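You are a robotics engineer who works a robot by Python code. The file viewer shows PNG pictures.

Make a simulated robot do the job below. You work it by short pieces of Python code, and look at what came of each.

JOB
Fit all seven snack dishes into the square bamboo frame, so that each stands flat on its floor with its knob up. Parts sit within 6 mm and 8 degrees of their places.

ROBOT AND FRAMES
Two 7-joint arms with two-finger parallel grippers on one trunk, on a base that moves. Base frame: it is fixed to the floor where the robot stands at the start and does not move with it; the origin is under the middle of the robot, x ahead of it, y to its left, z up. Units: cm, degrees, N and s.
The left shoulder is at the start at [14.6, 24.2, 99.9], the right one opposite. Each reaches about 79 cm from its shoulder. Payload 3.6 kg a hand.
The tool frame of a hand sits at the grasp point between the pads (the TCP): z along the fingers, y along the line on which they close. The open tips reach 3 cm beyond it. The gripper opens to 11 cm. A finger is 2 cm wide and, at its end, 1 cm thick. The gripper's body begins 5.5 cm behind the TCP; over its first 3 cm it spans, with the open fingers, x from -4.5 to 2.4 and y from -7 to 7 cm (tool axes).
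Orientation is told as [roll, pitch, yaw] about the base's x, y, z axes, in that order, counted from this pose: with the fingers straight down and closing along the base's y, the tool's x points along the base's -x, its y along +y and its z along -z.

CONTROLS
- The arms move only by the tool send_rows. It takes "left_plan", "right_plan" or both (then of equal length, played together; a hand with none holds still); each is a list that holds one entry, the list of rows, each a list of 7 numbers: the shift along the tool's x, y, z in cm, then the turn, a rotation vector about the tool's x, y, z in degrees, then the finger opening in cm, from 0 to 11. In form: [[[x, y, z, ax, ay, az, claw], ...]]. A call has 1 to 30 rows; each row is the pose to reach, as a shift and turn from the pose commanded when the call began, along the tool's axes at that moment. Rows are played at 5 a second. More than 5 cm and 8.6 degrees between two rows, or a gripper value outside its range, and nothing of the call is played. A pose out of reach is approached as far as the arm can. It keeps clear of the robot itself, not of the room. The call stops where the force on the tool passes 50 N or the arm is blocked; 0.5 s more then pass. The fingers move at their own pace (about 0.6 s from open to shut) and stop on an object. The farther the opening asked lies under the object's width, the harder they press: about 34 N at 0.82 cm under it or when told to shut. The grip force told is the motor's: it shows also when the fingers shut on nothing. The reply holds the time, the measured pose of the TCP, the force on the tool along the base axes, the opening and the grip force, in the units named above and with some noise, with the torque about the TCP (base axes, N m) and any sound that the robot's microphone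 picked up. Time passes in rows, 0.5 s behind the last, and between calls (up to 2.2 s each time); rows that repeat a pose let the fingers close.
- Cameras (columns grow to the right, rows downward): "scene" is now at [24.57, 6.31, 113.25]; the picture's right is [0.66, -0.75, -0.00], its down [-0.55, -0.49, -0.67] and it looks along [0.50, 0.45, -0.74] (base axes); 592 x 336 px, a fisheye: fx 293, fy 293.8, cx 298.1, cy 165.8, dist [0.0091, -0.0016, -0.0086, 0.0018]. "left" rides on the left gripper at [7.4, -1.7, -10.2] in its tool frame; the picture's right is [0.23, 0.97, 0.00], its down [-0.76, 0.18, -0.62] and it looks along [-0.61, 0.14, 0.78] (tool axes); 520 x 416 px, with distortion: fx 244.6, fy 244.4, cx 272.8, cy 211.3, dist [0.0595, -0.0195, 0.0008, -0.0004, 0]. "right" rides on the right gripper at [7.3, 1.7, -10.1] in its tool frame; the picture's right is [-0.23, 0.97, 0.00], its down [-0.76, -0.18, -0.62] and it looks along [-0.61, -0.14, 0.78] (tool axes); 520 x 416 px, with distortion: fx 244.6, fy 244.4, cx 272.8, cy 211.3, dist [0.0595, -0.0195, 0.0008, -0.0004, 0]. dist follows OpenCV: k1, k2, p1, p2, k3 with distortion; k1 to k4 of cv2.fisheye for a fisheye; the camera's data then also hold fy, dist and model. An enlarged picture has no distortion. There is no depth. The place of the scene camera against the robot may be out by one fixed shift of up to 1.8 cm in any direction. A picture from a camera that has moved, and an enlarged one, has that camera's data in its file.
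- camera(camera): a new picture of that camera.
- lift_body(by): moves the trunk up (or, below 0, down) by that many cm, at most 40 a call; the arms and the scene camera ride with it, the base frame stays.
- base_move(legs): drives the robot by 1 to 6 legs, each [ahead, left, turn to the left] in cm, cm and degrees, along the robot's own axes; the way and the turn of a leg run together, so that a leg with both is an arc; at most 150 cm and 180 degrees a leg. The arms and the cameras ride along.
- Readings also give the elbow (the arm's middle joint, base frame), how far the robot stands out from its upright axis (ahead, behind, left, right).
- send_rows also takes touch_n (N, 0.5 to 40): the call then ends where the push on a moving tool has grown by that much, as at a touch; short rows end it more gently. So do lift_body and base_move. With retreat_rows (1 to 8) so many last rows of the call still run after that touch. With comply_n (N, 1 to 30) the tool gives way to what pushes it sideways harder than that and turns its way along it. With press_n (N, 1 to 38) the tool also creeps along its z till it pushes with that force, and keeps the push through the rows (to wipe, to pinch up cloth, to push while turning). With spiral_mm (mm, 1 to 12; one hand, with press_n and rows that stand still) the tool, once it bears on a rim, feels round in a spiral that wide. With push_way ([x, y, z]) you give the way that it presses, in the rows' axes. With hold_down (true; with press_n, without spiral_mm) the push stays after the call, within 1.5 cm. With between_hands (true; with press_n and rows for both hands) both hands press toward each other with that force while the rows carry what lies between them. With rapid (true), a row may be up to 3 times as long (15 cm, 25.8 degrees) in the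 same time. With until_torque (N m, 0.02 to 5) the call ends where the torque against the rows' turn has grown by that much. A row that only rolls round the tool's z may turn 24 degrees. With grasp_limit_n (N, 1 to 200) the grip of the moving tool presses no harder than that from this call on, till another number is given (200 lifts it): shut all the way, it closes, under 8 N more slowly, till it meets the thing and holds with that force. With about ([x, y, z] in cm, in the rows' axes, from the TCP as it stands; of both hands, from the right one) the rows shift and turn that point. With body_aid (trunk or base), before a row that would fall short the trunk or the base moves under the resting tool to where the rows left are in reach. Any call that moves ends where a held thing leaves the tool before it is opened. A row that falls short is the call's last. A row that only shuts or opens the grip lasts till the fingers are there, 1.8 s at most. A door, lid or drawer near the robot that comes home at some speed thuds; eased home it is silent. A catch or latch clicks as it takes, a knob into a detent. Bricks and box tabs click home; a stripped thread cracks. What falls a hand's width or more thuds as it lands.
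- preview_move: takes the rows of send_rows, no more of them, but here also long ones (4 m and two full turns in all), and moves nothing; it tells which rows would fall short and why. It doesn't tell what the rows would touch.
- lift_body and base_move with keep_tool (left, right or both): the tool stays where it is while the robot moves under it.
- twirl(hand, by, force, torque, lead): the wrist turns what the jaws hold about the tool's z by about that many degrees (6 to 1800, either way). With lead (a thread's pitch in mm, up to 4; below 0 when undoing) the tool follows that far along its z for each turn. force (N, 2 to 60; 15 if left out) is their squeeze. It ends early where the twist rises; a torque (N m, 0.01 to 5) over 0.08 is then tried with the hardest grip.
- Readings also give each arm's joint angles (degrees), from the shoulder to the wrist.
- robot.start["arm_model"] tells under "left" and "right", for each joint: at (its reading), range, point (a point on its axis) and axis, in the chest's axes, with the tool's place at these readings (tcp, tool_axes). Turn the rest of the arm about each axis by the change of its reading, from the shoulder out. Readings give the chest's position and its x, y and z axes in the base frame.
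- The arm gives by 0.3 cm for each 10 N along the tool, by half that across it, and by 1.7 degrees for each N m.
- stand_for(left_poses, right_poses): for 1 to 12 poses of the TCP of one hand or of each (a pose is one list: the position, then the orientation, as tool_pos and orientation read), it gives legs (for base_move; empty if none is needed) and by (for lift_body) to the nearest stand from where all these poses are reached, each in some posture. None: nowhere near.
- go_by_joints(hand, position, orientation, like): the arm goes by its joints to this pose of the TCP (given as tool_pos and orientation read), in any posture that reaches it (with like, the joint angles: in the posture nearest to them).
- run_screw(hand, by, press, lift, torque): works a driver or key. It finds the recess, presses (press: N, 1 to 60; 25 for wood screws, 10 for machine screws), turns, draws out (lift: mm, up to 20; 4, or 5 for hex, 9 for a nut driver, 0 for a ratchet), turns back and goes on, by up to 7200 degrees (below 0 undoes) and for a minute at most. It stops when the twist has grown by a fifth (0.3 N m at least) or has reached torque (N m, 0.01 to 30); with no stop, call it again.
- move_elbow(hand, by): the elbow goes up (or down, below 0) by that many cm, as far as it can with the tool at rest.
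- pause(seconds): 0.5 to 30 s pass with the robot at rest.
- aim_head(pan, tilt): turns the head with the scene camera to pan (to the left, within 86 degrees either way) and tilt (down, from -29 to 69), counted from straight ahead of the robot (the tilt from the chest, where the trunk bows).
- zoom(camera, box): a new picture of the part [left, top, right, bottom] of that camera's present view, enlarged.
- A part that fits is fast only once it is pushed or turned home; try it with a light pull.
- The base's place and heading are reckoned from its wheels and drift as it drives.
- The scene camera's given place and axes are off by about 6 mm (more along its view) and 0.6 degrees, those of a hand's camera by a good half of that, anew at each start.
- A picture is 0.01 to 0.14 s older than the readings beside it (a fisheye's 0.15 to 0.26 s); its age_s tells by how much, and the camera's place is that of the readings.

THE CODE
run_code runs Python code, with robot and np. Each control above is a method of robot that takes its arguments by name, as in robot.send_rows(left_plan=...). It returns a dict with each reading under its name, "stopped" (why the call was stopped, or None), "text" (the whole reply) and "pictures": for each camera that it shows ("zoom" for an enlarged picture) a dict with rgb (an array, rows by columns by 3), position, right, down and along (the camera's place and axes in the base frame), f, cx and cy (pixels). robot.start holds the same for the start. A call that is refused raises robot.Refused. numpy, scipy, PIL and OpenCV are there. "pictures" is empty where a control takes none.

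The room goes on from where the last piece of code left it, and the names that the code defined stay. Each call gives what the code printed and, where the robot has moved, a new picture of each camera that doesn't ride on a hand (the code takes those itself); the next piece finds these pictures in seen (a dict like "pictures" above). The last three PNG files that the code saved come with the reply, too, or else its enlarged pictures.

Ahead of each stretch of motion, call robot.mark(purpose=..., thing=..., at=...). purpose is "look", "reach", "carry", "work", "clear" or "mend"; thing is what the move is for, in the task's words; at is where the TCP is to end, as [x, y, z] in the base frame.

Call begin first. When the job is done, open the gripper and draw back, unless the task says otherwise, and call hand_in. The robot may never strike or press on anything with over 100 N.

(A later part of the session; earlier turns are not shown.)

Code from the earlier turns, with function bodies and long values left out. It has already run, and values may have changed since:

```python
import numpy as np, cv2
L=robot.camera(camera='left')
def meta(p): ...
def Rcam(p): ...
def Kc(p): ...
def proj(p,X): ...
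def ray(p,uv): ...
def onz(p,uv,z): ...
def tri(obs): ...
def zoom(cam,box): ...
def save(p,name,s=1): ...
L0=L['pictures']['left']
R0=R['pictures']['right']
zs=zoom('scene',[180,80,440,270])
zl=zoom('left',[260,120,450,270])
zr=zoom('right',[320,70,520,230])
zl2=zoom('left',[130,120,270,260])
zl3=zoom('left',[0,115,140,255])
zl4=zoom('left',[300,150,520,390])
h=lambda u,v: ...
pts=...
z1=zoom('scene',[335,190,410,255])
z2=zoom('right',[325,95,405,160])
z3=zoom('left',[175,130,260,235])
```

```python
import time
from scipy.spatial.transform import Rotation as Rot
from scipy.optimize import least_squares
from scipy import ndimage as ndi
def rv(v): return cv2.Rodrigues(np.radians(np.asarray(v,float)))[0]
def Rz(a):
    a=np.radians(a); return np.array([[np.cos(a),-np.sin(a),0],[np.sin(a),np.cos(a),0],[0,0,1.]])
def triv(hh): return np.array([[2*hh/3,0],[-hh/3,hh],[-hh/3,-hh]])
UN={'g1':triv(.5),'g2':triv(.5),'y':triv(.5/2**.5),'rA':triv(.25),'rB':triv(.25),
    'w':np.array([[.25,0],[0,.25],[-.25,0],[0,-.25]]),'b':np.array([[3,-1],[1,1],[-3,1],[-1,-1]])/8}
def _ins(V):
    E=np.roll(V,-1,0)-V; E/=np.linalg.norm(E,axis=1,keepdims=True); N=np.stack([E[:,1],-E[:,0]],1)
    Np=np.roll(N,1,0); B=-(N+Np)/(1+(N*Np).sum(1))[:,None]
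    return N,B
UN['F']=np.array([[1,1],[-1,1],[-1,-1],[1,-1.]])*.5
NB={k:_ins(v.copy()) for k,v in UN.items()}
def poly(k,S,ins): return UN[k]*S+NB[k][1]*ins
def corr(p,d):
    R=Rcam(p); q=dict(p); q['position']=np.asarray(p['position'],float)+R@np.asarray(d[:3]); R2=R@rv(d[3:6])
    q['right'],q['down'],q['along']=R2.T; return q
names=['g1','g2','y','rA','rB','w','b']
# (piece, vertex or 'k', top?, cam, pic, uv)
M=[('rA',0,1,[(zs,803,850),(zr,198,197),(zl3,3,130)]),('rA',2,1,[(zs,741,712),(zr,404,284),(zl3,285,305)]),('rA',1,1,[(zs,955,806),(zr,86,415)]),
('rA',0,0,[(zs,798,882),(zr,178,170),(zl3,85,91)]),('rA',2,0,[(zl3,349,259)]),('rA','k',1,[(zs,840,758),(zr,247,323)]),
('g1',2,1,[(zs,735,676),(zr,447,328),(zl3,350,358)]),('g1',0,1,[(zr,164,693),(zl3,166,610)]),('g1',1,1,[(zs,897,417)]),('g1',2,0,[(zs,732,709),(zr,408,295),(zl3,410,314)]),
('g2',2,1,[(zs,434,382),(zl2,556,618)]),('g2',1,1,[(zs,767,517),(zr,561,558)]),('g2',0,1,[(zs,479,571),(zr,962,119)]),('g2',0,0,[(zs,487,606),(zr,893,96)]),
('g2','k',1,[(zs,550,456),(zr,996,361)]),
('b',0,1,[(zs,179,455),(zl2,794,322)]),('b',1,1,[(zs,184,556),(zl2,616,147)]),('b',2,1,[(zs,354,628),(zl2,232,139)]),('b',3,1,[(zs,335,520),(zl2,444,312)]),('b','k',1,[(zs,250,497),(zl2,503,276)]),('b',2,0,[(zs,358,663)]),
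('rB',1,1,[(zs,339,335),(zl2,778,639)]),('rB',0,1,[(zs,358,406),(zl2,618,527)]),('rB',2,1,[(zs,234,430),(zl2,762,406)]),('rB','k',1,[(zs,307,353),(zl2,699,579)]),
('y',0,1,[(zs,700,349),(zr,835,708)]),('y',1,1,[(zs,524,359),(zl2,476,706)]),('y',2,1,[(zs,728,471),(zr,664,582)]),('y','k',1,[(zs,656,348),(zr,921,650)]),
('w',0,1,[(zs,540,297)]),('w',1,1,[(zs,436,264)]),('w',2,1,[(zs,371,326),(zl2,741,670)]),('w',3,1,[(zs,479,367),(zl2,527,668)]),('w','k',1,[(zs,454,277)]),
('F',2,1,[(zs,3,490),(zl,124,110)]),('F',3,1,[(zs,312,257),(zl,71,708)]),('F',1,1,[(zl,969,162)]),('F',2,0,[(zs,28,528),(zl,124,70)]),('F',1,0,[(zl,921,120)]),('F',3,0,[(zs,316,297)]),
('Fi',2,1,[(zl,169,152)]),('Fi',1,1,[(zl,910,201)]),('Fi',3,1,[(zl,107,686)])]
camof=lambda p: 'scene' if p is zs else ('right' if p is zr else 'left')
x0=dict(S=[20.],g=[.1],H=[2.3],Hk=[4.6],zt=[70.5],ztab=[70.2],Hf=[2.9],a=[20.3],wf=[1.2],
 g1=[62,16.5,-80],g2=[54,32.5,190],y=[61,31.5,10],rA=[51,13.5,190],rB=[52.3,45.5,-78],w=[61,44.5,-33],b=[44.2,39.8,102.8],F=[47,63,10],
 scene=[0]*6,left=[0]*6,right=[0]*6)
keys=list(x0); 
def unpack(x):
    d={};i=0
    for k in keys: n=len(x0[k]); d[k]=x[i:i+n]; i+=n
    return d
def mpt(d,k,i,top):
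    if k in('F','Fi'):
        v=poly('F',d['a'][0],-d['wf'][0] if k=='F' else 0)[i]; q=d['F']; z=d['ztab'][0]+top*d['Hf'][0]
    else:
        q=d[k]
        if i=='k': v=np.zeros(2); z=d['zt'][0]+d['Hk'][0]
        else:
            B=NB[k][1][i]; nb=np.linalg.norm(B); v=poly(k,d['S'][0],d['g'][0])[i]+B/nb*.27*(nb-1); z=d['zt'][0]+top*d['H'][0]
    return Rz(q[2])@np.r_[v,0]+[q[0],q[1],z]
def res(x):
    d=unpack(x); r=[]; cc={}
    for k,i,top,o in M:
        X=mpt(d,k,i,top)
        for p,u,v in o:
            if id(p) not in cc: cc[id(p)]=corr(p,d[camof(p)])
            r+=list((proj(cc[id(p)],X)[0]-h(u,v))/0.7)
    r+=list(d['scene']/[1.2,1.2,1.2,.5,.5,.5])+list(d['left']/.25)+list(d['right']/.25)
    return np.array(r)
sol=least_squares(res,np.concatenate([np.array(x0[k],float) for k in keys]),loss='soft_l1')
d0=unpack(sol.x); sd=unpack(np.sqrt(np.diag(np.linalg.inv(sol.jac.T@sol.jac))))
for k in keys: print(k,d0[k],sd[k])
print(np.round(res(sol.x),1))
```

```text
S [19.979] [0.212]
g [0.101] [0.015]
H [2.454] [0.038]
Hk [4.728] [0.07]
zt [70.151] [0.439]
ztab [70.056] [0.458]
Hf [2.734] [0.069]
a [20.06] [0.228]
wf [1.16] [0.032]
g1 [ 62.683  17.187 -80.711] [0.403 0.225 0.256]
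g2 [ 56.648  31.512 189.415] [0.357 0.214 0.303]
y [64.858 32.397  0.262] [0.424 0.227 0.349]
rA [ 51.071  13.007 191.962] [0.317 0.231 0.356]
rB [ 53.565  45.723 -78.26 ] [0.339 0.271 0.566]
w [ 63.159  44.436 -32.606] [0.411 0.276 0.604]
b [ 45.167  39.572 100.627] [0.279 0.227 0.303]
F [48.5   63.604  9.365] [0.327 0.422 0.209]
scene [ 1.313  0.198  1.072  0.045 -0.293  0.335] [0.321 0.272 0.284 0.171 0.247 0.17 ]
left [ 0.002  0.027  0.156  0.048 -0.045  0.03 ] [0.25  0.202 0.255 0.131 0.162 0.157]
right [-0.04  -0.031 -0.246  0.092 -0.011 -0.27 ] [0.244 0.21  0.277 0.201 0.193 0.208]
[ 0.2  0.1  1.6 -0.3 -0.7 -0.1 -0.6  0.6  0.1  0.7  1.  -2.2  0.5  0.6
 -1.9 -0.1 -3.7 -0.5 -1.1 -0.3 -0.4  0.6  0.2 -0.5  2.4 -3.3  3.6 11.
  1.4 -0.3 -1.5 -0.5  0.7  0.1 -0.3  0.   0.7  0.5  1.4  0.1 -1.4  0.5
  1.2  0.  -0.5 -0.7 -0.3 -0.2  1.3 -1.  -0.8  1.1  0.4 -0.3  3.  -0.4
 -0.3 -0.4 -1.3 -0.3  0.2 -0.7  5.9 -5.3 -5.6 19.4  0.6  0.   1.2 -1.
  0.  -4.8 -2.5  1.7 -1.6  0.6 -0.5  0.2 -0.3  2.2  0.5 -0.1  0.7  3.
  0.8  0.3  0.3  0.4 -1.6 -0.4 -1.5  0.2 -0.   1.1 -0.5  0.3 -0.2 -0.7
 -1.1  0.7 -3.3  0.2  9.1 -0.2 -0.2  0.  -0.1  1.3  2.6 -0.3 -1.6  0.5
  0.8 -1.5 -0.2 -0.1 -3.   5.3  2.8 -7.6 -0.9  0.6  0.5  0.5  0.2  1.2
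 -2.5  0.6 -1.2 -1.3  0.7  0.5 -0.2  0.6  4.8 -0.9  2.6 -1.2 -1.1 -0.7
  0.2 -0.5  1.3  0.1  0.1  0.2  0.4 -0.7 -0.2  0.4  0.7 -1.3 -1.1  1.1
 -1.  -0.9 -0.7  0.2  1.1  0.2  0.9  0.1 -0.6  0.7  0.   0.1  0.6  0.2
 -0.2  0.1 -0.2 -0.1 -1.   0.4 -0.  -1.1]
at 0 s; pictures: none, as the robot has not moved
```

```python
lib=r'''
KN={k:np.zeros(2) for k in names}
for k in ('g1','g2','y','rA','rB'): KN[k]=np.array([UN[k][1,1]*(2**.5-1-1/3),0])
def P_(P,k): return P[k][0]
def obj_T(P,o,view):
    # o=(shape,posekey); pose: 'T*' on tray, 'P*' in frame, 'H*' in hand, 'F*' frame
    k,pk=o; q=P[pk]
    if pk[0]=='H':
        Rt,pt=view_tool(P,view)
        Rl=np.diag([-1.,1,-1])@rv([q[4],q[5],0])@Rz(q[3])
        kn=np.r_[KN[k]*P['S'][0]+P['kn_'+k],P['Hk'][0]]
        R=Rt@Rl; return R, pt+Rt@q[:3]-R@kn
    z={'T':P['zt'][0],'P':P['zf'][0],'F':P['ztab'][0]}[pk[0]]
    return Rz(q[2]),np.array([q[0],q[1],z])
def view_tool(P,view):
    e=P['v%d'%view['id']]
    return rv(e[3:])@view['Rt'], view['pt']+e[:3]
def view_cam(P,view):
    Rt,pt=view_tool(P,view); R=Rt@view['Rm']; p=pt+Rt@view['pm']; d=P[view['cam']]
    return R@rv(d[3:]), p+R@d[:3]
def local_pts(P,k,kind,idx,t,cl):
    S=P['S'][0]; X=np.zeros((len(t),3))
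    if k=='F':
        a=P['a'][0]; tab={0:(-P['wf'][0],P['Hf'][0]),1:(0,P['Hf'][0]),2:(-P['wf'][0],0),3:(0,P['zf'][0]-P['ztab'][0])}; S=a
    else:
        g=P['g'][0]; tab={0:(g,P['H'][0]),1:(g+P['t'][0],P['H'][0]),2:(g+P['db'][0],0)}
    for kd,(ins,z) in tab.items():
        m=kind==kd
        if m.any():
            V=poly(k,S,ins); i=idx[m]; X[m,:2]=V[i]+(V[(i+1)%len(V)]-V[i])*t[m,None]; X[m,2]=z
    if k!='F':
        c=KN[k]*S+P['kn_'+k]; dv=cl[:2]-c; D=np.linalg.norm(dv); a0=np.arctan2(dv[1],dv[0]); rk=P['rk'][0]; rf=P['rf'][0]; Hk=P['Hk'][0]
        m=kind==5
        if m.any():
            a=a0+(2*idx[m]-1)*np.arccos(min(rk/D,1)); X[m,0]=c[0]+rk*np.cos(a); X[m,1]=c[1]+rk*np.sin(a); X[m,2]=Hk-t[m]
        m=kind==6
        if m.any():
            a=a0+np.pi+t[m]; u=np.stack([np.cos(a),np.sin(a)],1); C=c+u*(rk-rf); hz=cl[2]-(Hk-rf); hr=((cl[:2]-C)*u).sum(1)
            ph=np.arctan2(hz,hr)-np.arccos(rf/np.hypot(hz,hr))
            X[m,:2]=C+u*(rf*np.cos(ph))[:,None]; X[m,2]=Hk-rf+rf*np.sin(ph)
    return X
def blk_pts(P,view,o,kind,idx,t):
    R,p=obj_T(P,o,view); Rc,pc=view_cam(P,view)
    X=local_pts(P,o[0],kind,idx,t,R.T@(pc-p))@R.T+p
    c=(X-pc)@Rc; return X,c[:,:2]/np.maximum(c[:,2:],1e-3)
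def hit_prism(A,B,V,z0,z1):
    # segments A->B against convex prism
    E=np.roll(V,-1,0)-V; N=np.c_[E[:,1],-E[:,0],np.zeros(len(V))]; N/=np.linalg.norm(N,axis=1,keepdims=True); dd=(N[:,:2]*V).sum(1)
    N=np.r_[N,[[0,0,1],[0,0,-1]]]; dd=np.r_[dd,z1,-z0]
    a=A@N.T-dd; b=(B-A)@N.T; b=np.where(abs(b)<1e-12,1e-12,b); tt=-a/b
    lo=np.where(b<0,tt,0).max(1).clip(0); hi=np.where(b>0,tt,1).min(1).clip(None,1); return lo<hi
CIRC=np.stack([np.cos(np.arange(12)*np.pi/6),np.sin(np.arange(12)*np.pi/6)],1)
def rect(x0,x1,y0,y1): return np.array([[x0,y0],[x1,y0],[x1,y1],[x0,y1]],float)
def hand_hit(X,pc,Rt,pt,w,m=.12):
    A=(X-pt)@Rt; B=np.tile((pc-pt)@Rt,(len(X),1)); o=np.zeros(len(X),bool)
    for s in(1,-1):
        y=sorted([s*(w/2-m),s*(w/2+1.05+m)]); o|=hit_prism(A,B,rect(-1-m,1+m,*y),-6,3+m)
        y=sorted([s*(w/2-m),s*(w/2+1.7+m)]); o|=hit_prism(A,B,rect(-1-m,1+m,*y),-6,0.6)
        y=sorted([s*(w/2-m),s*(w/2+2.2+m)]); o|=hit_prism(A,B,rect(-1.5-m,1.5+m,*y),-6,-4)
    o|=hit_prism(A,B,rect(-4.5,2.4+m,-7.5,7.5),-9,-5.5+m); return o
def occluded(P,view,o,X,kind):
    Rc,pc=view_cam(P,view); occ=np.zeros(len(X),bool); S=P['S'][0]
    for o2 in view['objs']:
        R,p=obj_T(P,o2,view); A=(X-p)@R; B=np.tile((pc-p)@R,(len(X),1)); k=o2[0]; same=o2==o; m=-.015 if same else .05
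        if k=='F': Vo=poly(k,P['a'][0],-P['wf'][0]-m); Vi=poly(k,P['a'][0],m); Hh=P['Hf'][0]
        else: Vo=poly(k,S,P['g'][0]+max(0,P['db'][0])*same-m); Vi=poly(k,S,P['g'][0]+P['t'][0]+m); Hh=P['H'][0]
        n=len(Vo)
        for i in range(n):
            j=(i+1)%n; occ|=hit_prism(A,B,np.array([Vo[i],Vo[j],Vi[j],Vi[i]]),0,Hh+(m if same else 0.0))
        if k!='F':
            c=KN[k]*S+P['kn_'+k]; hk=hit_prism(A,B,c+CIRC*(P['rk'][0]+.12),0,P['Hk'][0]+.05)
            occ|=hk&(kind<5) if same else hk
    for Rt,pt,w in view['hands']: occ|=hand_hit(X,pc,Rt,pt,w)
    if view['cam']=='scene':
        for a,b,r in view['caps']:
            for s in np.linspace(0,1,12):
                c=a+(b-a)*s; d=X-pc; L=np.linalg.norm(d,axis=1); d/=L[:,None]; tt=np.clip(d@(c-pc),0,L); occ|=np.linalg.norm(pc+d*tt[:,None]-c,axis=1)<r
    return occ
def samples(P,k,step=.3):
    K=[];I=[];T=[]
    for kd in ((0,1,2,3) if k=='F' else (0,1,2)):
        V=poly(k,P['S'][0],0 if k=='F' else (P['g'][0]+(P['t'][0] if kd==1 else 0))); n=len(V); nb=np.linalg.norm(NB[k][1],axis=1)
        for i in range(n):
            L=np.linalg.norm(V[(i+1)%n]-V[i]); m0=.33*np.sqrt(nb[i]**2-1)+.12; m1=.33*np.sqrt(nb[(i+1)%n]**2-1)+.12
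            t=np.arange(m0,L-m1,step)/L; K+=[kd]*len(t); I+=[i]*len(t); T+=list(t)
    if k!='F':
        for i in(0,1):
            for t in np.linspace(.5,1.0,4): K.append(5);I.append(i);T.append(t)
        for t in np.linspace(-1.3,1.3,12): K.append(6);I.append(0);T.append(t)
    return np.array(K),np.array(I),np.array(T)
def feat(p):
    if 'ft' not in p:
        a=p['rgb'].astype(np.float32); p['ft']=cv2.GaussianBlur(a,(0,0),.7)
    return p['ft']
def measure(P,view,o,rng=.12,thr=1.5,kinds=None):
    kind,idx,t=samples(P,o[0],.2 if o[1][0]=='H' else .3); X,n=blk_pts(P,view,o,kind,idx,t); X2,n2=blk_pts(P,view,o,kind,idx,t+1e-3)
    tg=n2-n; tg/=np.maximum(np.linalg.norm(tg,axis=1,keepdims=True),1e-12); nr=np.stack([tg[:,1],-tg[:,0]],1)
    Rc,pc=view_cam(P,view); dep=(X-pc)@Rc[:,2]
    ok=~occluded(P,view,o,X,kind)&(dep>3)
    if kinds is not None: ok&=np.isin(kind,kinds)
    best=np.full(len(t),-1); bf=np.zeros(len(t))
    for j,p in enumerate(view['pics']):
        uv=n*p['f']+[p['cx'],p['cy']]; Hh,W=p['rgb'].shape[:2]; mg=rng/np.maximum(dep,3)*p['f']+5
        ins=(uv[:,0]>mg)&(uv[:,0]<W-1-mg)&(uv[:,1]>mg)&(uv[:,1]<Hh-1-mg)&(p['f']>bf); best[ins]=j; bf[ins]=p['f']
    ok&=best>=0
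    # distance to the neighbouring model edges limits the search
    lim=np.full(len(t),1e9)
    for kd in ((0,1,2,3) if o[0]=='F' else (0,1,2)):
        k2=np.where(kind<5,kd,kind); Xo,no=blk_pts(P,view,o,k2,idx,t); vis=~occluded(P,dict(view,objs=[o],hands=[],caps=[]),o,Xo,k2)
        dn=abs(((no-n)*nr).sum(1)); lim=np.where((k2!=kind)&vis,np.minimum(lim,dn),lim)
    out=[]
    for i in np.where(ok)[0]:
        p=view['pics'][best[i]]; f=p['f']; uv=n[i]*f+[p['cx'],p['cy']]; r=rng/dep[i]*f
        if lim[i]*f<3.0: continue
        if rng<.2: r=min(r,lim[i]*f*.55)
        r=max(r,1.5); s=np.arange(-np.ceil(r*2)-2,np.ceil(r*2)+3)*.5; l=np.arange(-3,4.)*(1 if kind[i]<5 else .4)
        g=uv+s[:,None,None]*nr[i]+l[None,:,None]*tg[i]
        pr=cv2.remap(feat(p),g[...,0].astype(np.float32),g[...,1].astype(np.float32),cv2.INTER_CUBIC).mean(1)
        gr=np.linalg.norm(pr[2:]-pr[:-2],axis=1); ss=s[1:-1]
        pk=np.where((gr[1:-1]>=gr[:-2])&(gr[1:-1]>gr[2:])&(gr[1:-1]>thr))[0]+1
        if not len(pk): continue
        j=pk[np.argmax(gr[pk]*np.exp(-.5*(ss[pk]/r)**2))]
        d=ss[j]+.5*.5*(gr[j-1]-gr[j+1])/(gr[j-1]-2*gr[j]+gr[j+1])
        out.append((i,*(n[i]+nr[i]*d/f),1/np.hypot(.35/f,.012/dep[i]),gr[j]))
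    if len(out)<3: return None
    out=np.array(out); i=out[:,0].astype(int); w=out[:,3].copy()
    key=kind[i]*10+idx[i]; gw=np.ones(len(i))
    for u in np.unique(key): m=key==u; gw[m]=min(1,4/m.sum())
    return dict(view=view,o=o,kind=kind[i],idx=idx[i],t=t[i],m=out[:,1:3],nr=nr[i],w=w,gw=gw,dep=dep[i],gr=out[:,4])
def bres(P,b):
    X,n=blk_pts(P,b['view'],b['o'],b['kind'],b['idx'],b['t']); return ((n-b['m'])*b['nr']).sum(1)*b['w']
def bkeys(b):
    k,pk=b['o']; ks=[pk,b['view']['cam'],'v%d'%b['view']['id']]
    if k=='F': return ks+['a','wf','Hf','ztab','zf']
    return ks+['S','g','t','db','H','Hk','rk','rf','kn_'+k]+{'T':['zt'],'P':['zf'],'H':[]}[pk[0]]
def solve(P,blocks,free=None,it=6,extra=()):
    ks=sorted({k for b in blocks for k in bkeys(b) if free is None or k in free}|{k for kk,fn in extra for k in kk if free is None or k in free}); off={};n=0
    for k in ks: off[k]=n; n+=len(P[k])
    for _ in range(it):
        A=np.zeros((n,n)); g=np.zeros(n)
        items=[(bkeys(b),(lambda P,b=b:bres(P,b)),b['gw'],True) for b in blocks]+[(kk,fn,1.,False) for kk,fn in extra]
        for kk,fn,gw,rob in items:
            r=fn(P); w=gw/(1+(r/1.5)**2) if rob else np.ones(len(r)); J=[];ii=[]
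            for k in kk:
                if k not in off: continue
                for j in range(len(P[k])):
                    P[k][j]+=1e-4; J.append((fn(P)-r)/1e-4); P[k][j]-=1e-4; ii.append(off[k]+j)
            if not ii: continue
            J=np.array(J); A[np.ix_(ii,ii)]+=(J*w)@J.T; g[ii]+=(J*w)@r
        for k in ks:
            s=slice(off[k],off[k]+len(P[k])); i=np.arange(s.start,s.stop)
            if k in PR: mu,sg=PR[k]; A[i,i]+=1/np.asarray(sg,float)**2; g[s]+=(P[k]-mu)/np.asarray(sg,float)**2
            else: A[i,i]+=1e-2
        dx=-np.linalg.solve(A,g)
        for k in ks: P[k]+=dx[off[k]:off[k]+len(P[k])]
        if abs(dx).max()<5e-4: break
    C=np.linalg.inv(A); sg=np.sqrt(np.diag(C)); return {k:sg[off[k]:off[k]+len(P[k])] for k in ks}
def tool_R(ori): return Rot.from_euler('xyz',ori,degrees=True).as_matrix()@np.diag([-1.,1,-1])
def add_view(cam,boxes,objs,rd):
    pics=[zoom(cam,b) for b in boxes]; p=pics[0]; v=dict(id=len(VIEWS),cam=cam,pics=pics,objs=list(objs),rd={k:x for k,x in rd.items() if k not in('pictures','text')})
    hs={s:(tool_R(rd[s+'_orientation']),np.array(rd[s+'_tool_pos'],float),rd[s+'_grip_width']) for s in('left','right')}
    Rc=Rcam(p); pc=np.array(p['position'],float)
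    if cam=='scene':
        v.update(Rt=Rc,pt=pc,Rm=np.eye(3),pm=np.zeros(3)); caps=[]
        for s,sy in(('left',24.2),('right',-24.2)):
            sh=np.array(rd['chest position'])+np.array([1.92,sy,0])@np.array(rd['chest axes']); el=np.array(rd[s+'_elbow'],float); wr=hs[s][1]-19*hs[s][0][:,2]
            caps+=[(sh,el,5.5),(el,wr,5),(wr,hs[s][1]-10*hs[s][0][:,2],5)]
        v['caps']=caps
    else:
        Rm,pm=MOUNT[cam]; Rt=Rc@Rm.T; pt=pc-Rt@pm; v.update(Rt=Rt,pt=pt,Rm=Rm,pm=pm); hs[cam]=(Rt,pt,hs[cam][2])
    v['hands']=list(hs.values()); P['v%d'%v['id']]=np.zeros(6); PR['v%d'%v['id']]=(np.zeros(6),VSIG); VIEWS.append(v); return v
def mosaic(view,lim=None,W=1300):
    if lim is None:
        c=np.array([[(-p['cx'])/p['f'],(-p['cy'])/p['f'],(p['rgb'].shape[1]-p['cx'])/p['f'],(p['rgb'].shape[0]-p['cy'])/p['f']] for p in view['pics']])
        lim=[c[:,0].min(),c[:,1].min(),c[:,2].max(),c[:,3].max()]
    f=min(W/(lim[2]-lim[0]),1000/(lim[3]-lim[1])); W=int(f*(lim[2]-lim[0])); Hh=int(f*(lim[3]-lim[1])); im=np.zeros((Hh,W,3),np.uint8)
    for p in sorted(view['pics'],key=lambda p:p['f']):
        s=f/p['f']; Mx=np.array([[s,0,-p['cx']*s-lim[0]*f],[0,s,-p['cy']*s-lim[1]*f]]); src=p['rgb'] if s>.8 else cv2.GaussianBlur(p['rgb'],(0,0),.4/s)
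        w=cv2.warpAffine(src,Mx,(W,Hh),flags=cv2.INTER_CUBIC,borderMode=cv2.BORDER_REPLICATE); m=cv2.warpAffine(np.ones(src.shape[:2],np.uint8),Mx,(W,Hh),flags=cv2.INTER_NEAREST); im[m>0]=w[m>0]
    return im,f,np.array(lim[:2])
def draw(view,name,lim=None,blocks=(),W=1300,model=True,gam=1):
    im,f,o0=mosaic(view,lim,W)
    if gam!=1: im=(255*(im/255.)**gam).astype(np.uint8)
    for o in (view['objs'] if model else []):
        kind,idx,t=samples(P,o[0],.25); X,n=blk_pts(P,view,o,kind,idx,t); oc=occluded(P,view,o,X,kind)
        for q in (n[~oc]-o0)*f:
            if abs(q).max()<5000: cv2.circle(im,(int(q[0]*16),int(q[1]*16)),14,(255,255,0),-1,cv2.LINE_AA,4)
    for b in blocks:
        if b['view'] is view:
            for q,r in zip((b['m']-o0)*f,bres(P,b)): cv2.circle(im,(int(q[0]*16),int(q[1]*16)),14,(0,255,0) if abs(r)<2 else (255,0,255),-1,cv2.LINE_AA,4)
    save(im,name)
def meas_view(v,rng,**kw): return [b for b in (measure(P,v,o,rng,**kw) for o in v['objs']) if b]
def report(blocks):
    for b in blocks:
        r=bres(P,b)/b['w']*b['dep']*10; key=b['kind']*10+b['idx']
        print(b['view']['id'],b['o'][1],len(r),' '.join('%02d:%.2f'%(u,np.median(r[key==u])) for u in np.unique(key) if (key==u).sum()>2))
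def tiles(x0,y0,x1,y1,w,hh):
    nx=int(np.ceil((x1-x0-w)/(w*.88)))+1; ny=int(np.ceil((y1-y0-hh)/(hh*.88)))+1
    return [[x,y,x+w,y+hh] for y in np.linspace(y0,y1-hh,max(ny,1)) for x in np.linspace(x0,x1-w,max(nx,1))]
'''
exec(lib)
rd0=robot.start
for s,pp in(('left',L0),('right',R0)):
    Rt=tool_R(rd0[s+'_orientation']); print(s,Rt.T@Rcam(pp),Rt.T@(pp['position']-rd0[s+'_tool_pos']))
print(L.keys())
t0=time.time(); z=zoom('left',[100,100,200,180]); print(time.time()-t0, meta(z))
```

```text
left [[ 0.228 -0.761 -0.607]
 [ 0.974  0.179  0.142]
 [ 0.001 -0.623  0.782]] [  7.4   -1.79 -10.26]
right [[-0.227 -0.763 -0.605]
 [ 0.974 -0.178 -0.142]
 [ 0.001 -0.621  0.784]] [  7.262   1.65  -10.123]
dict_keys(['stopped', 'text', 'taken', 'pictures'])
1.1681208610534668 {'position': array([ 25.95,  46.21, 106.9 ]), 'right': array([-0.228,  0.974, -0.001]), 'down': array([0.761, 0.178, 0.623]), 'along': array([ 0.607,  0.142, -0.782]), 'f': 1289.5, 'cx': 893.1, 'cy': 579.0, 'age_s': 0.034}
at 0 s; pictures: 013_zoom.png
```

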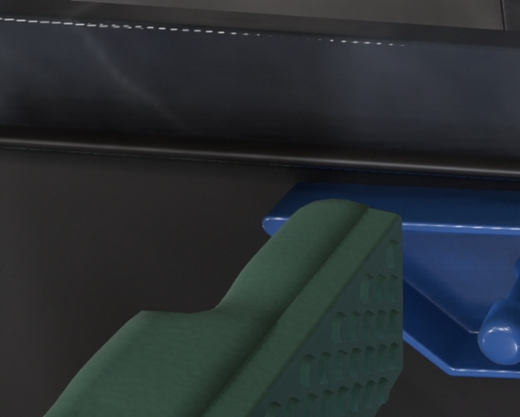

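```python
MOUNT={'left':(tool_R(rd0['left_orientation']).T@Rcam(L0),np.array([7.4,-1.74,-10.22])),'right':(tool_R(rd0['right_orientation']).T@Rcam(R0),np.array([7.28,1.68,-10.11]))}
VSIG=np.array([.03]*3+[.05]*3)
P={k:np.array(v,float) for k,v in d0.items() if k not in names}
for k in names: P['T'+k]=d0[k].copy(); P['kn_'+k]=np.zeros(2)
P.update(t=np.array([.25]),db=np.array([0.]),rk=np.array([.7]),rf=np.array([.35]),zf=P['ztab']+.2)
PR={'scene':(np.zeros(6),np.array([1.2,1.2,1.2,.4,.4,.4])),'left':(np.zeros(6),np.array([.2,.2,.3,.25,.25,.25])),'right':(np.zeros(6),np.array([.2,.2,.3,.25,.25,.25])),
    'rf':(np.array([.35]),np.array([.05])),'db':(np.zeros(1),np.array([.1]))}
for k in names: PR['kn_'+k]=(np.zeros(2),np.array([.3,.3]))
VIEWS=[]
OBJ={k:'T'+k for k in names}; OBJ['F']='F'
objs=lambda: list(OBJ.items())
t0=time.time()
vs=add_view('scene',tiles(165,85,425,255,100,100),objs(),rd0)
vl=add_view('left',tiles(0,122,445,258,100,80),objs(),rd0)
vr=add_view('right',tiles(325,80,520,225,105,84),objs(),rd0)
print(time.time()-t0)
draw(vs,'a.png'); draw(vl,'b.png',W=1800); draw(vr,'c.png')
```

```text
22.23130488395691
at 0 s; pictures: a.png, b.png, c.png
```

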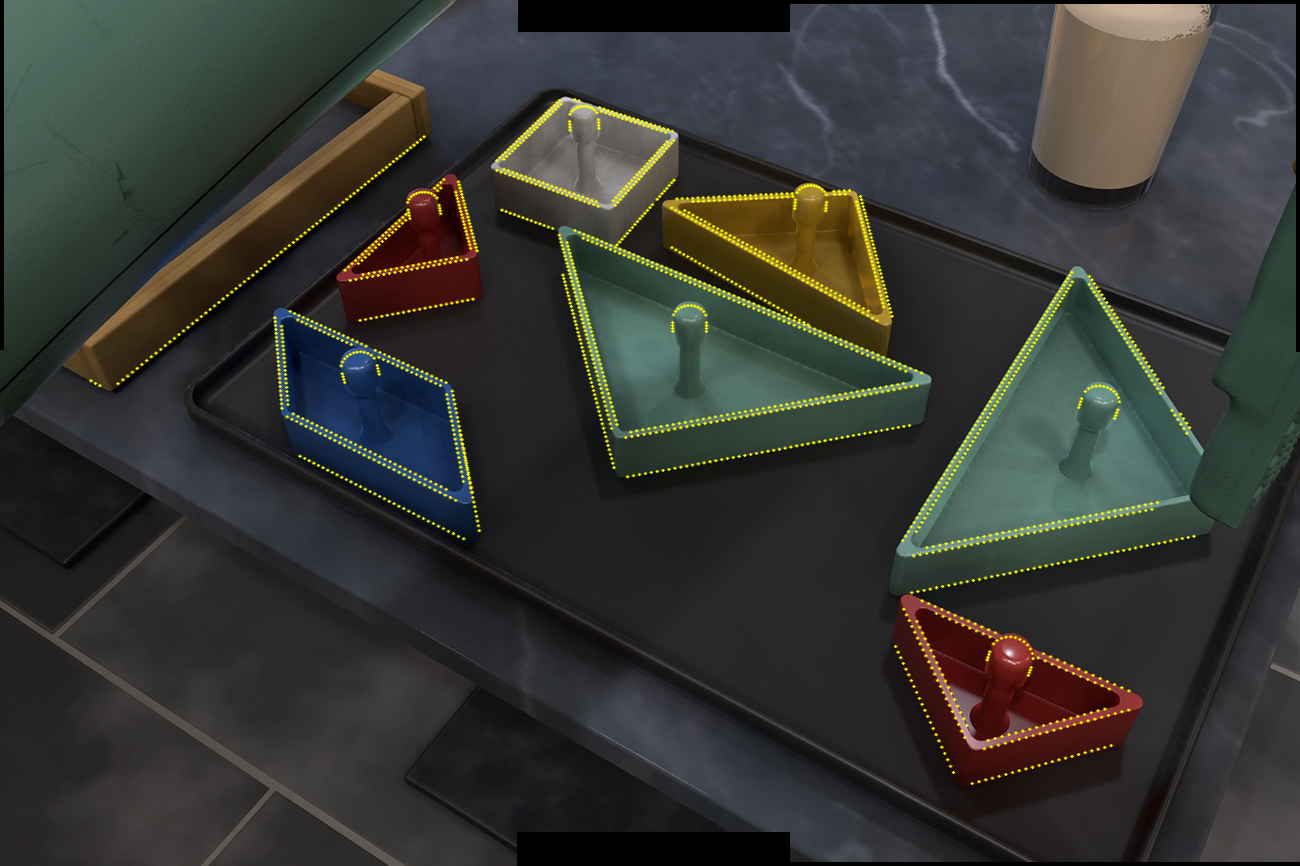

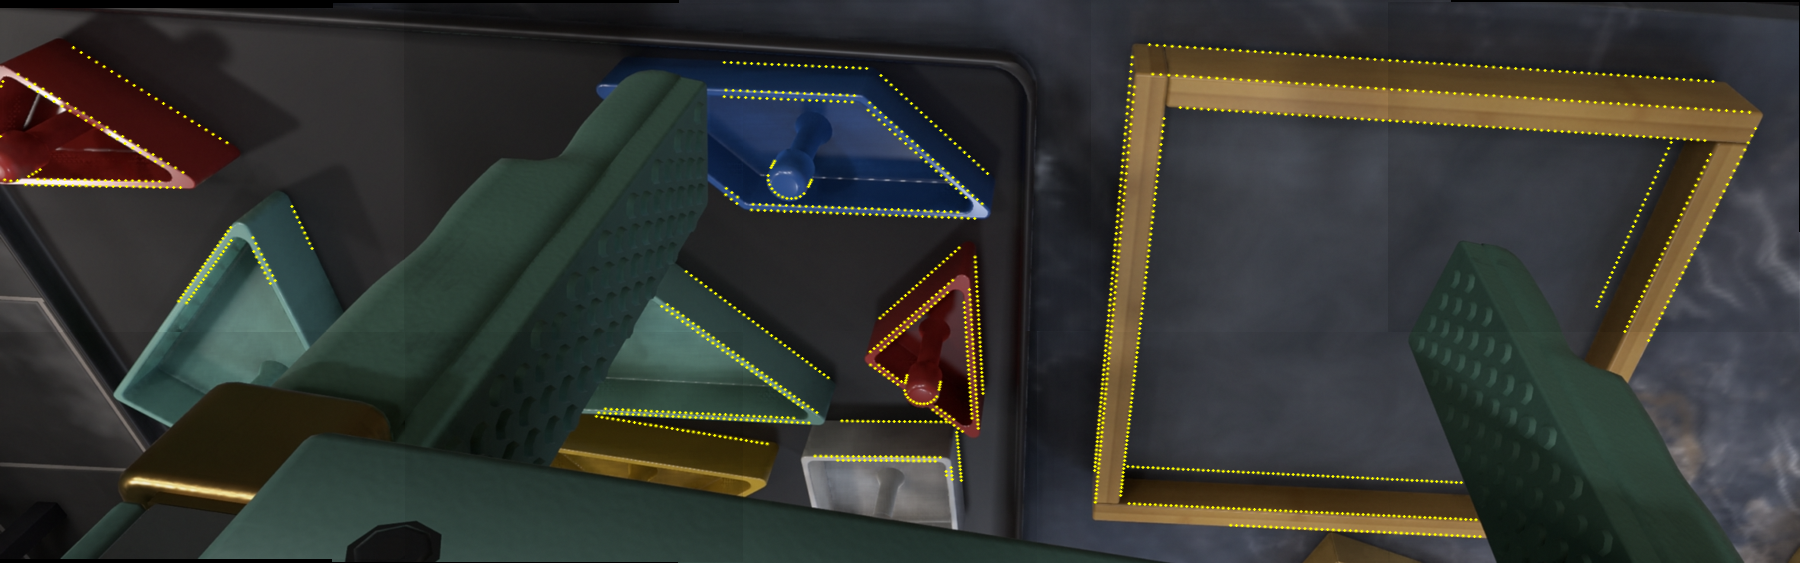

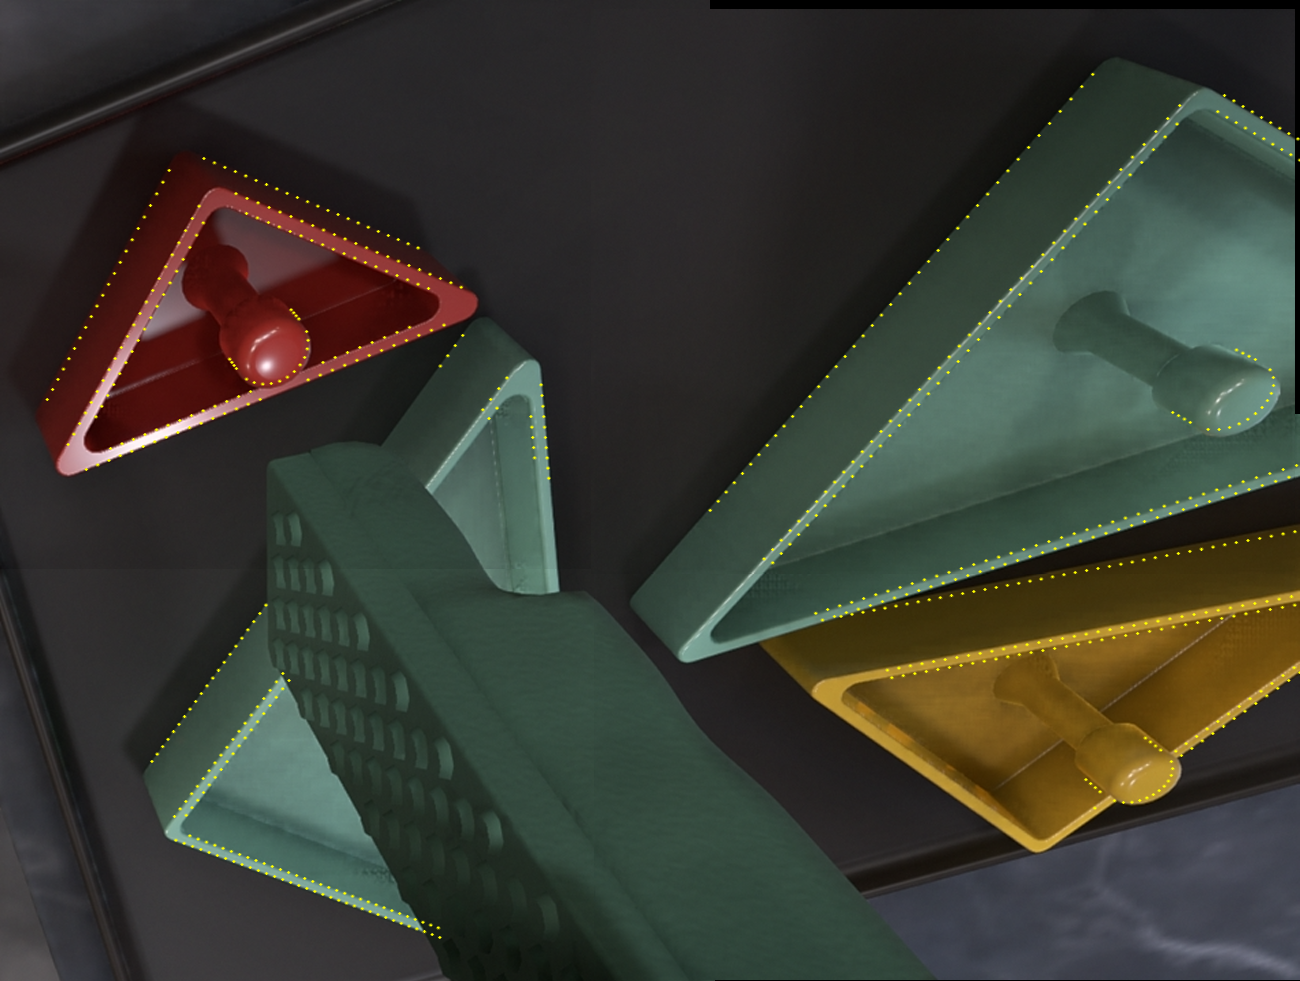

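```python
P['zf']=P['ztab']+.8
vs['caps']=[(a,b,r-1.0) for a,b,r in vs['caps']]
t0=time.time()
for rng in(.15,.12,.08,.06):
    BL=[b for v in VIEWS for b in meas_view(v,rng)]
    sg=solve(P,BL)
print(time.time()-t0)
for k in sg: print(k,P[k],sg[k])
report(BL)
draw(vs,'a.png',blocks=BL,model=False); draw(vl,'b.png',W=1800,blocks=BL,model=False)
```

```text
3.1022748947143555
F [48.678 63.781  9.368] [0.24  0.301 0.156]
H [2.497] [0.019]
Hf [2.737] [0.023]
Hk [4.975] [0.042]
S [20.083] [0.138]
Tb [ 45.21   39.64  100.584] [0.207 0.177 0.162]
Tg1 [ 62.816  17.233 -80.585] [0.287 0.173 0.158]
Tg2 [ 56.783  31.554 189.377] [0.255 0.164 0.159]
TrA [ 51.147  12.988 191.616] [0.229 0.172 0.168]
TrB [ 53.637  45.822 -78.145] [0.245 0.208 0.178]
Tw [ 63.288  44.508 -32.636] [0.292 0.212 0.192]
Ty [64.887 32.474  0.697] [0.297 0.176 0.17 ]
a [20.219] [0.138]
db [-0.019] [0.005]
g [0.094] [0.004]
kn_b [-0.019 -0.008] [0.008 0.007]
kn_g1 [ 0.011 -0.002] [0.008 0.019]
kn_g2 [-0.007  0.016] [0.012 0.01 ]
kn_rA [ 0.002 -0.004] [0.007 0.005]
kn_rB [0.001 0.014] [0.006 0.01 ]
kn_w [ 0.027 -0.003] [0.01  0.026]
kn_y [-0.003 -0.004] [0.013 0.013]
left [0.013 0.076 0.181 0.076 0.024 0.03 ] [0.199 0.15  0.212 0.056 0.107 0.126]
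rf [0.342] [0.036]
right [-0.052 -0.074 -0.252 -0.023 -0.009 -0.23 ] [0.19  0.157 0.218 0.073 0.11  0.127]
rk [0.701] [0.005]
scene [ 1.208  0.251  1.022  0.114 -0.139  0.259] [0.187 0.165 0.215 0.059 0.117 0.123]
t [0.26] [0.003]
v0 [ 0.001 -0.    -0.001  0.004  0.002 -0.002] [0.03 0.03 0.03 0.05 0.05 0.05]
v1 [ 0.002  0.001 -0.     0.     0.004 -0.   ] [0.03  0.03  0.03  0.049 0.049 0.049]
v2 [-0.003 -0.     0.001 -0.006 -0.001  0.007] [0.03  0.03  0.03  0.049 0.049 0.049]
wf [1.192] [0.01]
zf [70.85] [0.321]
zt [70.047] [0.324]
ztab [69.855] [0.326]
0 Tg1 298 00:0.00 01:0.03 02:0.04 10:0.05 11:0.24 12:0.12 22:-0.10 50:-0.26 51:0.15 60:0.00
0 Tg2 382 00:0.00 01:-0.01 02:0.03 10:0.01 11:-0.07 12:-0.05 20:-0.14 22:-0.05 50:-0.23 51:0.02 60:-0.05
0 Ty 215 00:0.10 01:-0.02 02:-0.01 10:-0.10 11:-0.09 12:0.00 21:0.03 50:0.16 51:-0.12 60:-0.02
0 TrA 164 00:0.03 01:0.08 02:-0.18 10:-0.11 11:-0.07 12:0.00 20:0.15 22:0.14 50:-0.00 51:-0.03 60:0.00
0 TrB 142 00:0.07 01:0.20 02:0.06 10:-0.22 11:-0.01 12:-0.31 22:0.25 50:-0.11 51:0.10 60:-0.03
0 Tw 198 00:-0.02 01:-0.01 02:0.04 03:0.14 10:0.03 11:-0.01 12:-0.01 13:-0.00 22:-0.05 23:-0.12 50:-0.19 51:0.04 60:0.03
0 Tb 205 00:-0.06 01:0.08 03:-0.04 10:0.01 11:0.02 12:-0.05 13:-0.04 21:-0.08 50:0.04 51:-0.09 60:0.04
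0 F 226 02:0.08 03:-0.05 12:-0.05 13:-0.00 21:-0.00 22:0.01 33:-0.01
1 Tg1 52 01:-0.09 02:-0.12 11:0.05 12:0.17 21:0.05
1 Tg2 145 01:0.04 02:0.02 11:-0.05 12:0.11 22:-0.03
1 Ty 27 21:0.08
1 TrA 95 01:-0.08 02:-0.11 11:0.04 12:-0.15 22:0.43 50:0.01
1 TrB 171 00:0.24 01:-0.00 02:0.02 10:-0.01 11:-0.01 12:-0.21 21:0.01 22:0.15 50:0.06 51:-0.16 60:0.02
1 Tw 55 02:0.04 12:0.00 21:0.00 22:-0.05
1 Tb 185 00:0.01 01:-0.18 02:0.00 03:-0.11 10:0.33 11:0.18 12:0.04 13:0.04 20:-0.16 21:-0.12 50:0.03 51:-0.07 60:-0.03
1 F 603 00:0.02 01:0.02 02:-0.14 03:0.01 10:-0.04 11:0.06 12:-0.00 13:0.06 21:-0.03 22:0.13 30:0.03 33:-0.04
2 Tg1 122 00:-0.02 01:-0.09 02:0.04 10:0.06 11:0.01 12:0.16 22:-0.11
2 Tg2 200 00:0.06 01:0.00 02:-0.08 10:0.06 11:-0.02 12:0.08 20:-0.05 50:-0.11 51:0.49 60:-0.00
2 Ty 130 00:0.18 01:0.03 10:-0.16 11:-0.06 21:0.04 50:0.07 51:-0.09 60:0.03
2 TrA 167 00:-0.05 01:0.02 02:0.04 10:-0.15 11:-0.01 12:-0.07 20:0.06 22:0.04 50:0.06 51:-0.03 60:0.01
at 0 s; pictures: a.png, b.png
```

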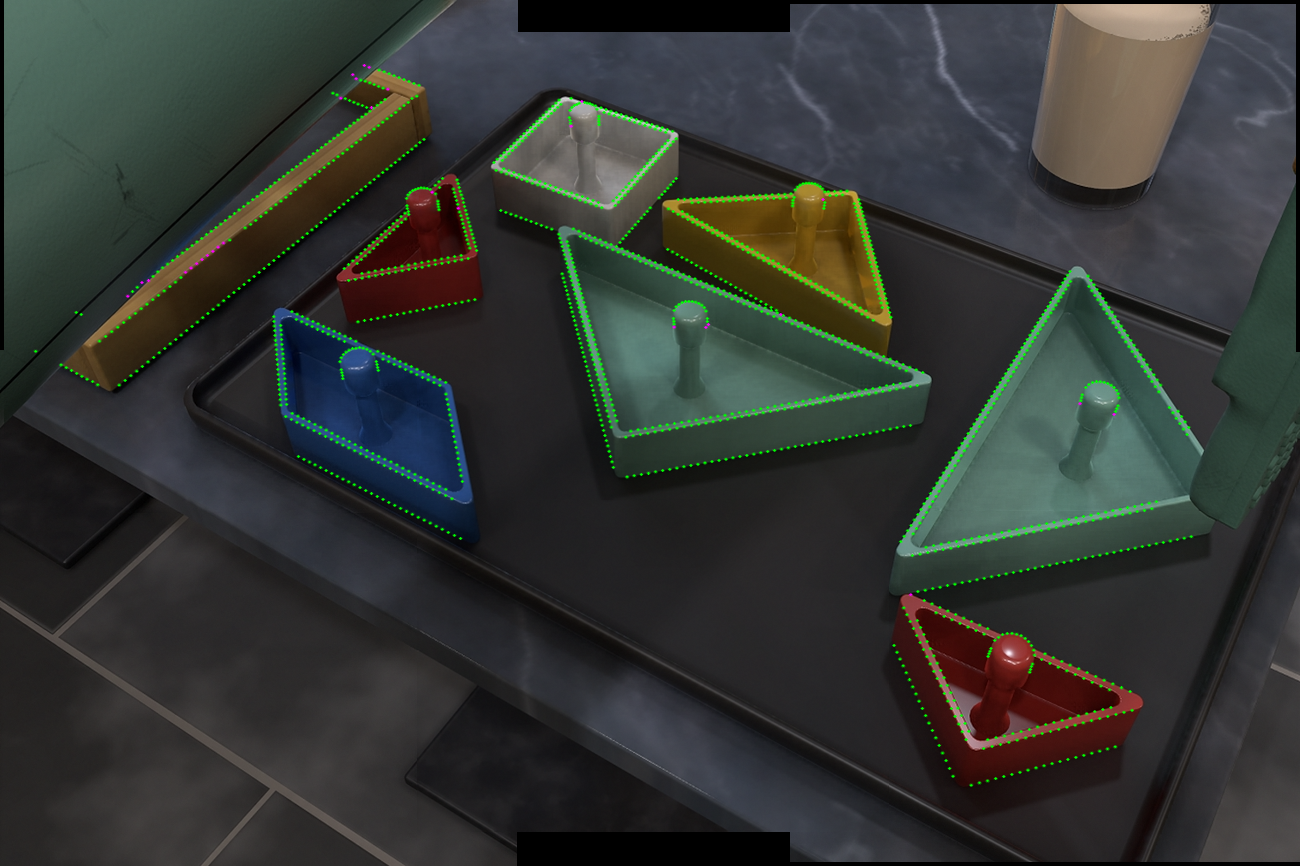

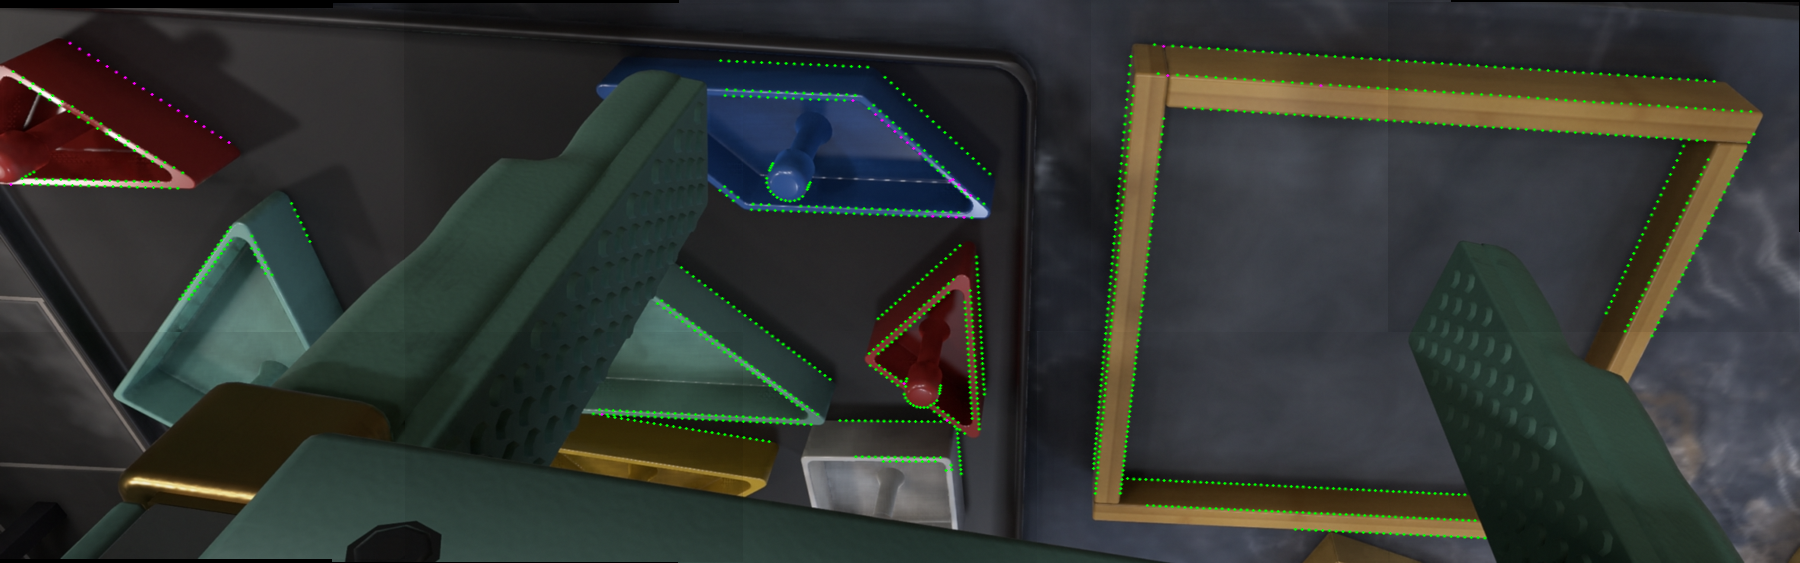

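```python
lib2=r'''
SOL={'g1':(2,2/3,90),'g2':(2/3,2,0),'rB':(11/3,1,180),'w':(3,2,0),'rA':(2,8/3,-90),'b':(1.5,3.5,0),'y':(10/3,10/3,45)}
SYM={'w':90,'b':180}
wrap=lambda a,m=360:(a+m/2)%m-m/2
def nominal(k):
    F=P[OBJ['F']]; th=F[2]+180; x,y,a=SOL[k]; c=Rz(th)[:2,:2]@(np.array([x-2,y-2])*P['S'][0]/4)+F[:2]; return np.r_[c,th+a]
def knob_xy(k,q): return q[:2]+Rz(q[2])[:2,:2]@(KN[k]*P['S'][0]+P['kn_'+k])
def to_rows(R0,p0,poses,claws):
    return [[*map(float,R0.T@(p-p0)),*map(float,np.degrees(Rot.from_matrix(R0.T@R).as_rotvec())),float(c)] for (R,p),c in zip(poses,claws)]
def Ryaw(a): return tool_R([0,0,a])
'''
exec(lib2)
for k in names:
    q=nominal(k); print(k,knob_xy(k,P['T'+k]),knob_xy(k,q),wrap(q[2]-P['T'+k][2],SYM.get(k,360)))
print('glass',onz(corr(zs,P['scene']),[h(908,330)],69.9))
for z in (80,82,84): print(onz(corr(zs,P['scene']),[h(970,115)],z))
print('room',onz(R0,[[124,206],[75,195],[42,130],[95,250]],0))
Rl=Ryaw(0); pl=np.array(rd0['left_tool_pos'])
def prev(order,yaw):
    poses=[]
    for k in order:
        q=nominal(k); a=knob_xy(k,P['T'+k]); b=knob_xy(k,q); d=wrap(q[2]-P['T'+k][2],SYM.get(k,360))
        poses+=[(Ryaw(yaw),np.r_[a,83]),(Ryaw(yaw),np.r_[a,76]),(Ryaw(yaw+d),np.r_[b,83]),(Ryaw(yaw+d),np.r_[b,76.8])]; yaw+=d
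    r=robot.preview_move(left_plan=[to_rows(Rl,pl,poses,[4]*len(poses))]); print(r)
prev(['g2','g1','rA'],-30)
```

```text
g1 [62.949 16.421] [47.721 69.574] -0.046533627117014476
g2 [55.991 31.407] [54.491 64.724] -0.009059184007526255
y [65.458 32.478] [42.828 55.625] -126.3287298470658
rA [50.746 12.909] [49.16  60.882] -92.248349446155
rB [53.734 45.426] [40.004 67.453] 87.51264662408403
w [63.31 44.49] [43.697 62.962] 42.00372138400428
b [45.222 39.623] [52.398 56.771] 88.78349352059774
glass [[81.7   26.195 69.9  ]]
[[87.626 28.315 80.   ]]
[[83.797 26.918 82.   ]]
[[79.968 25.521 84.   ]]
room [[  97.205  -92.285    0.   ]
 [  85.353 -111.831    0.   ]
 [  53.237 -101.158    0.   ]
 [ 123.692 -129.2      0.   ]]
{'stopped': None, 'text': 'left hand would fall short: row 5, 6, 7, 9, 10, 11 (row 5: joint 2, 3 at its end (1 is at the shoulder); short by 10.3 cm and 0.0 degrees; another posture of the arm reaches the last pose; with body_aid the robot looks for a place from which the rows are in reach)', 'left hand would fall short': 'row 5, 6, 7, 9, 10, 11 (row 5: joint 2, 3 at its end (1 is at the shoulder); short by 10.3 cm and 0.0 degrees; another posture of the arm reaches the last pose; with body_aid the robot looks for a place from which the rows are in reach)', 'pictures': {}}
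at 0 s; pictures: scene
```

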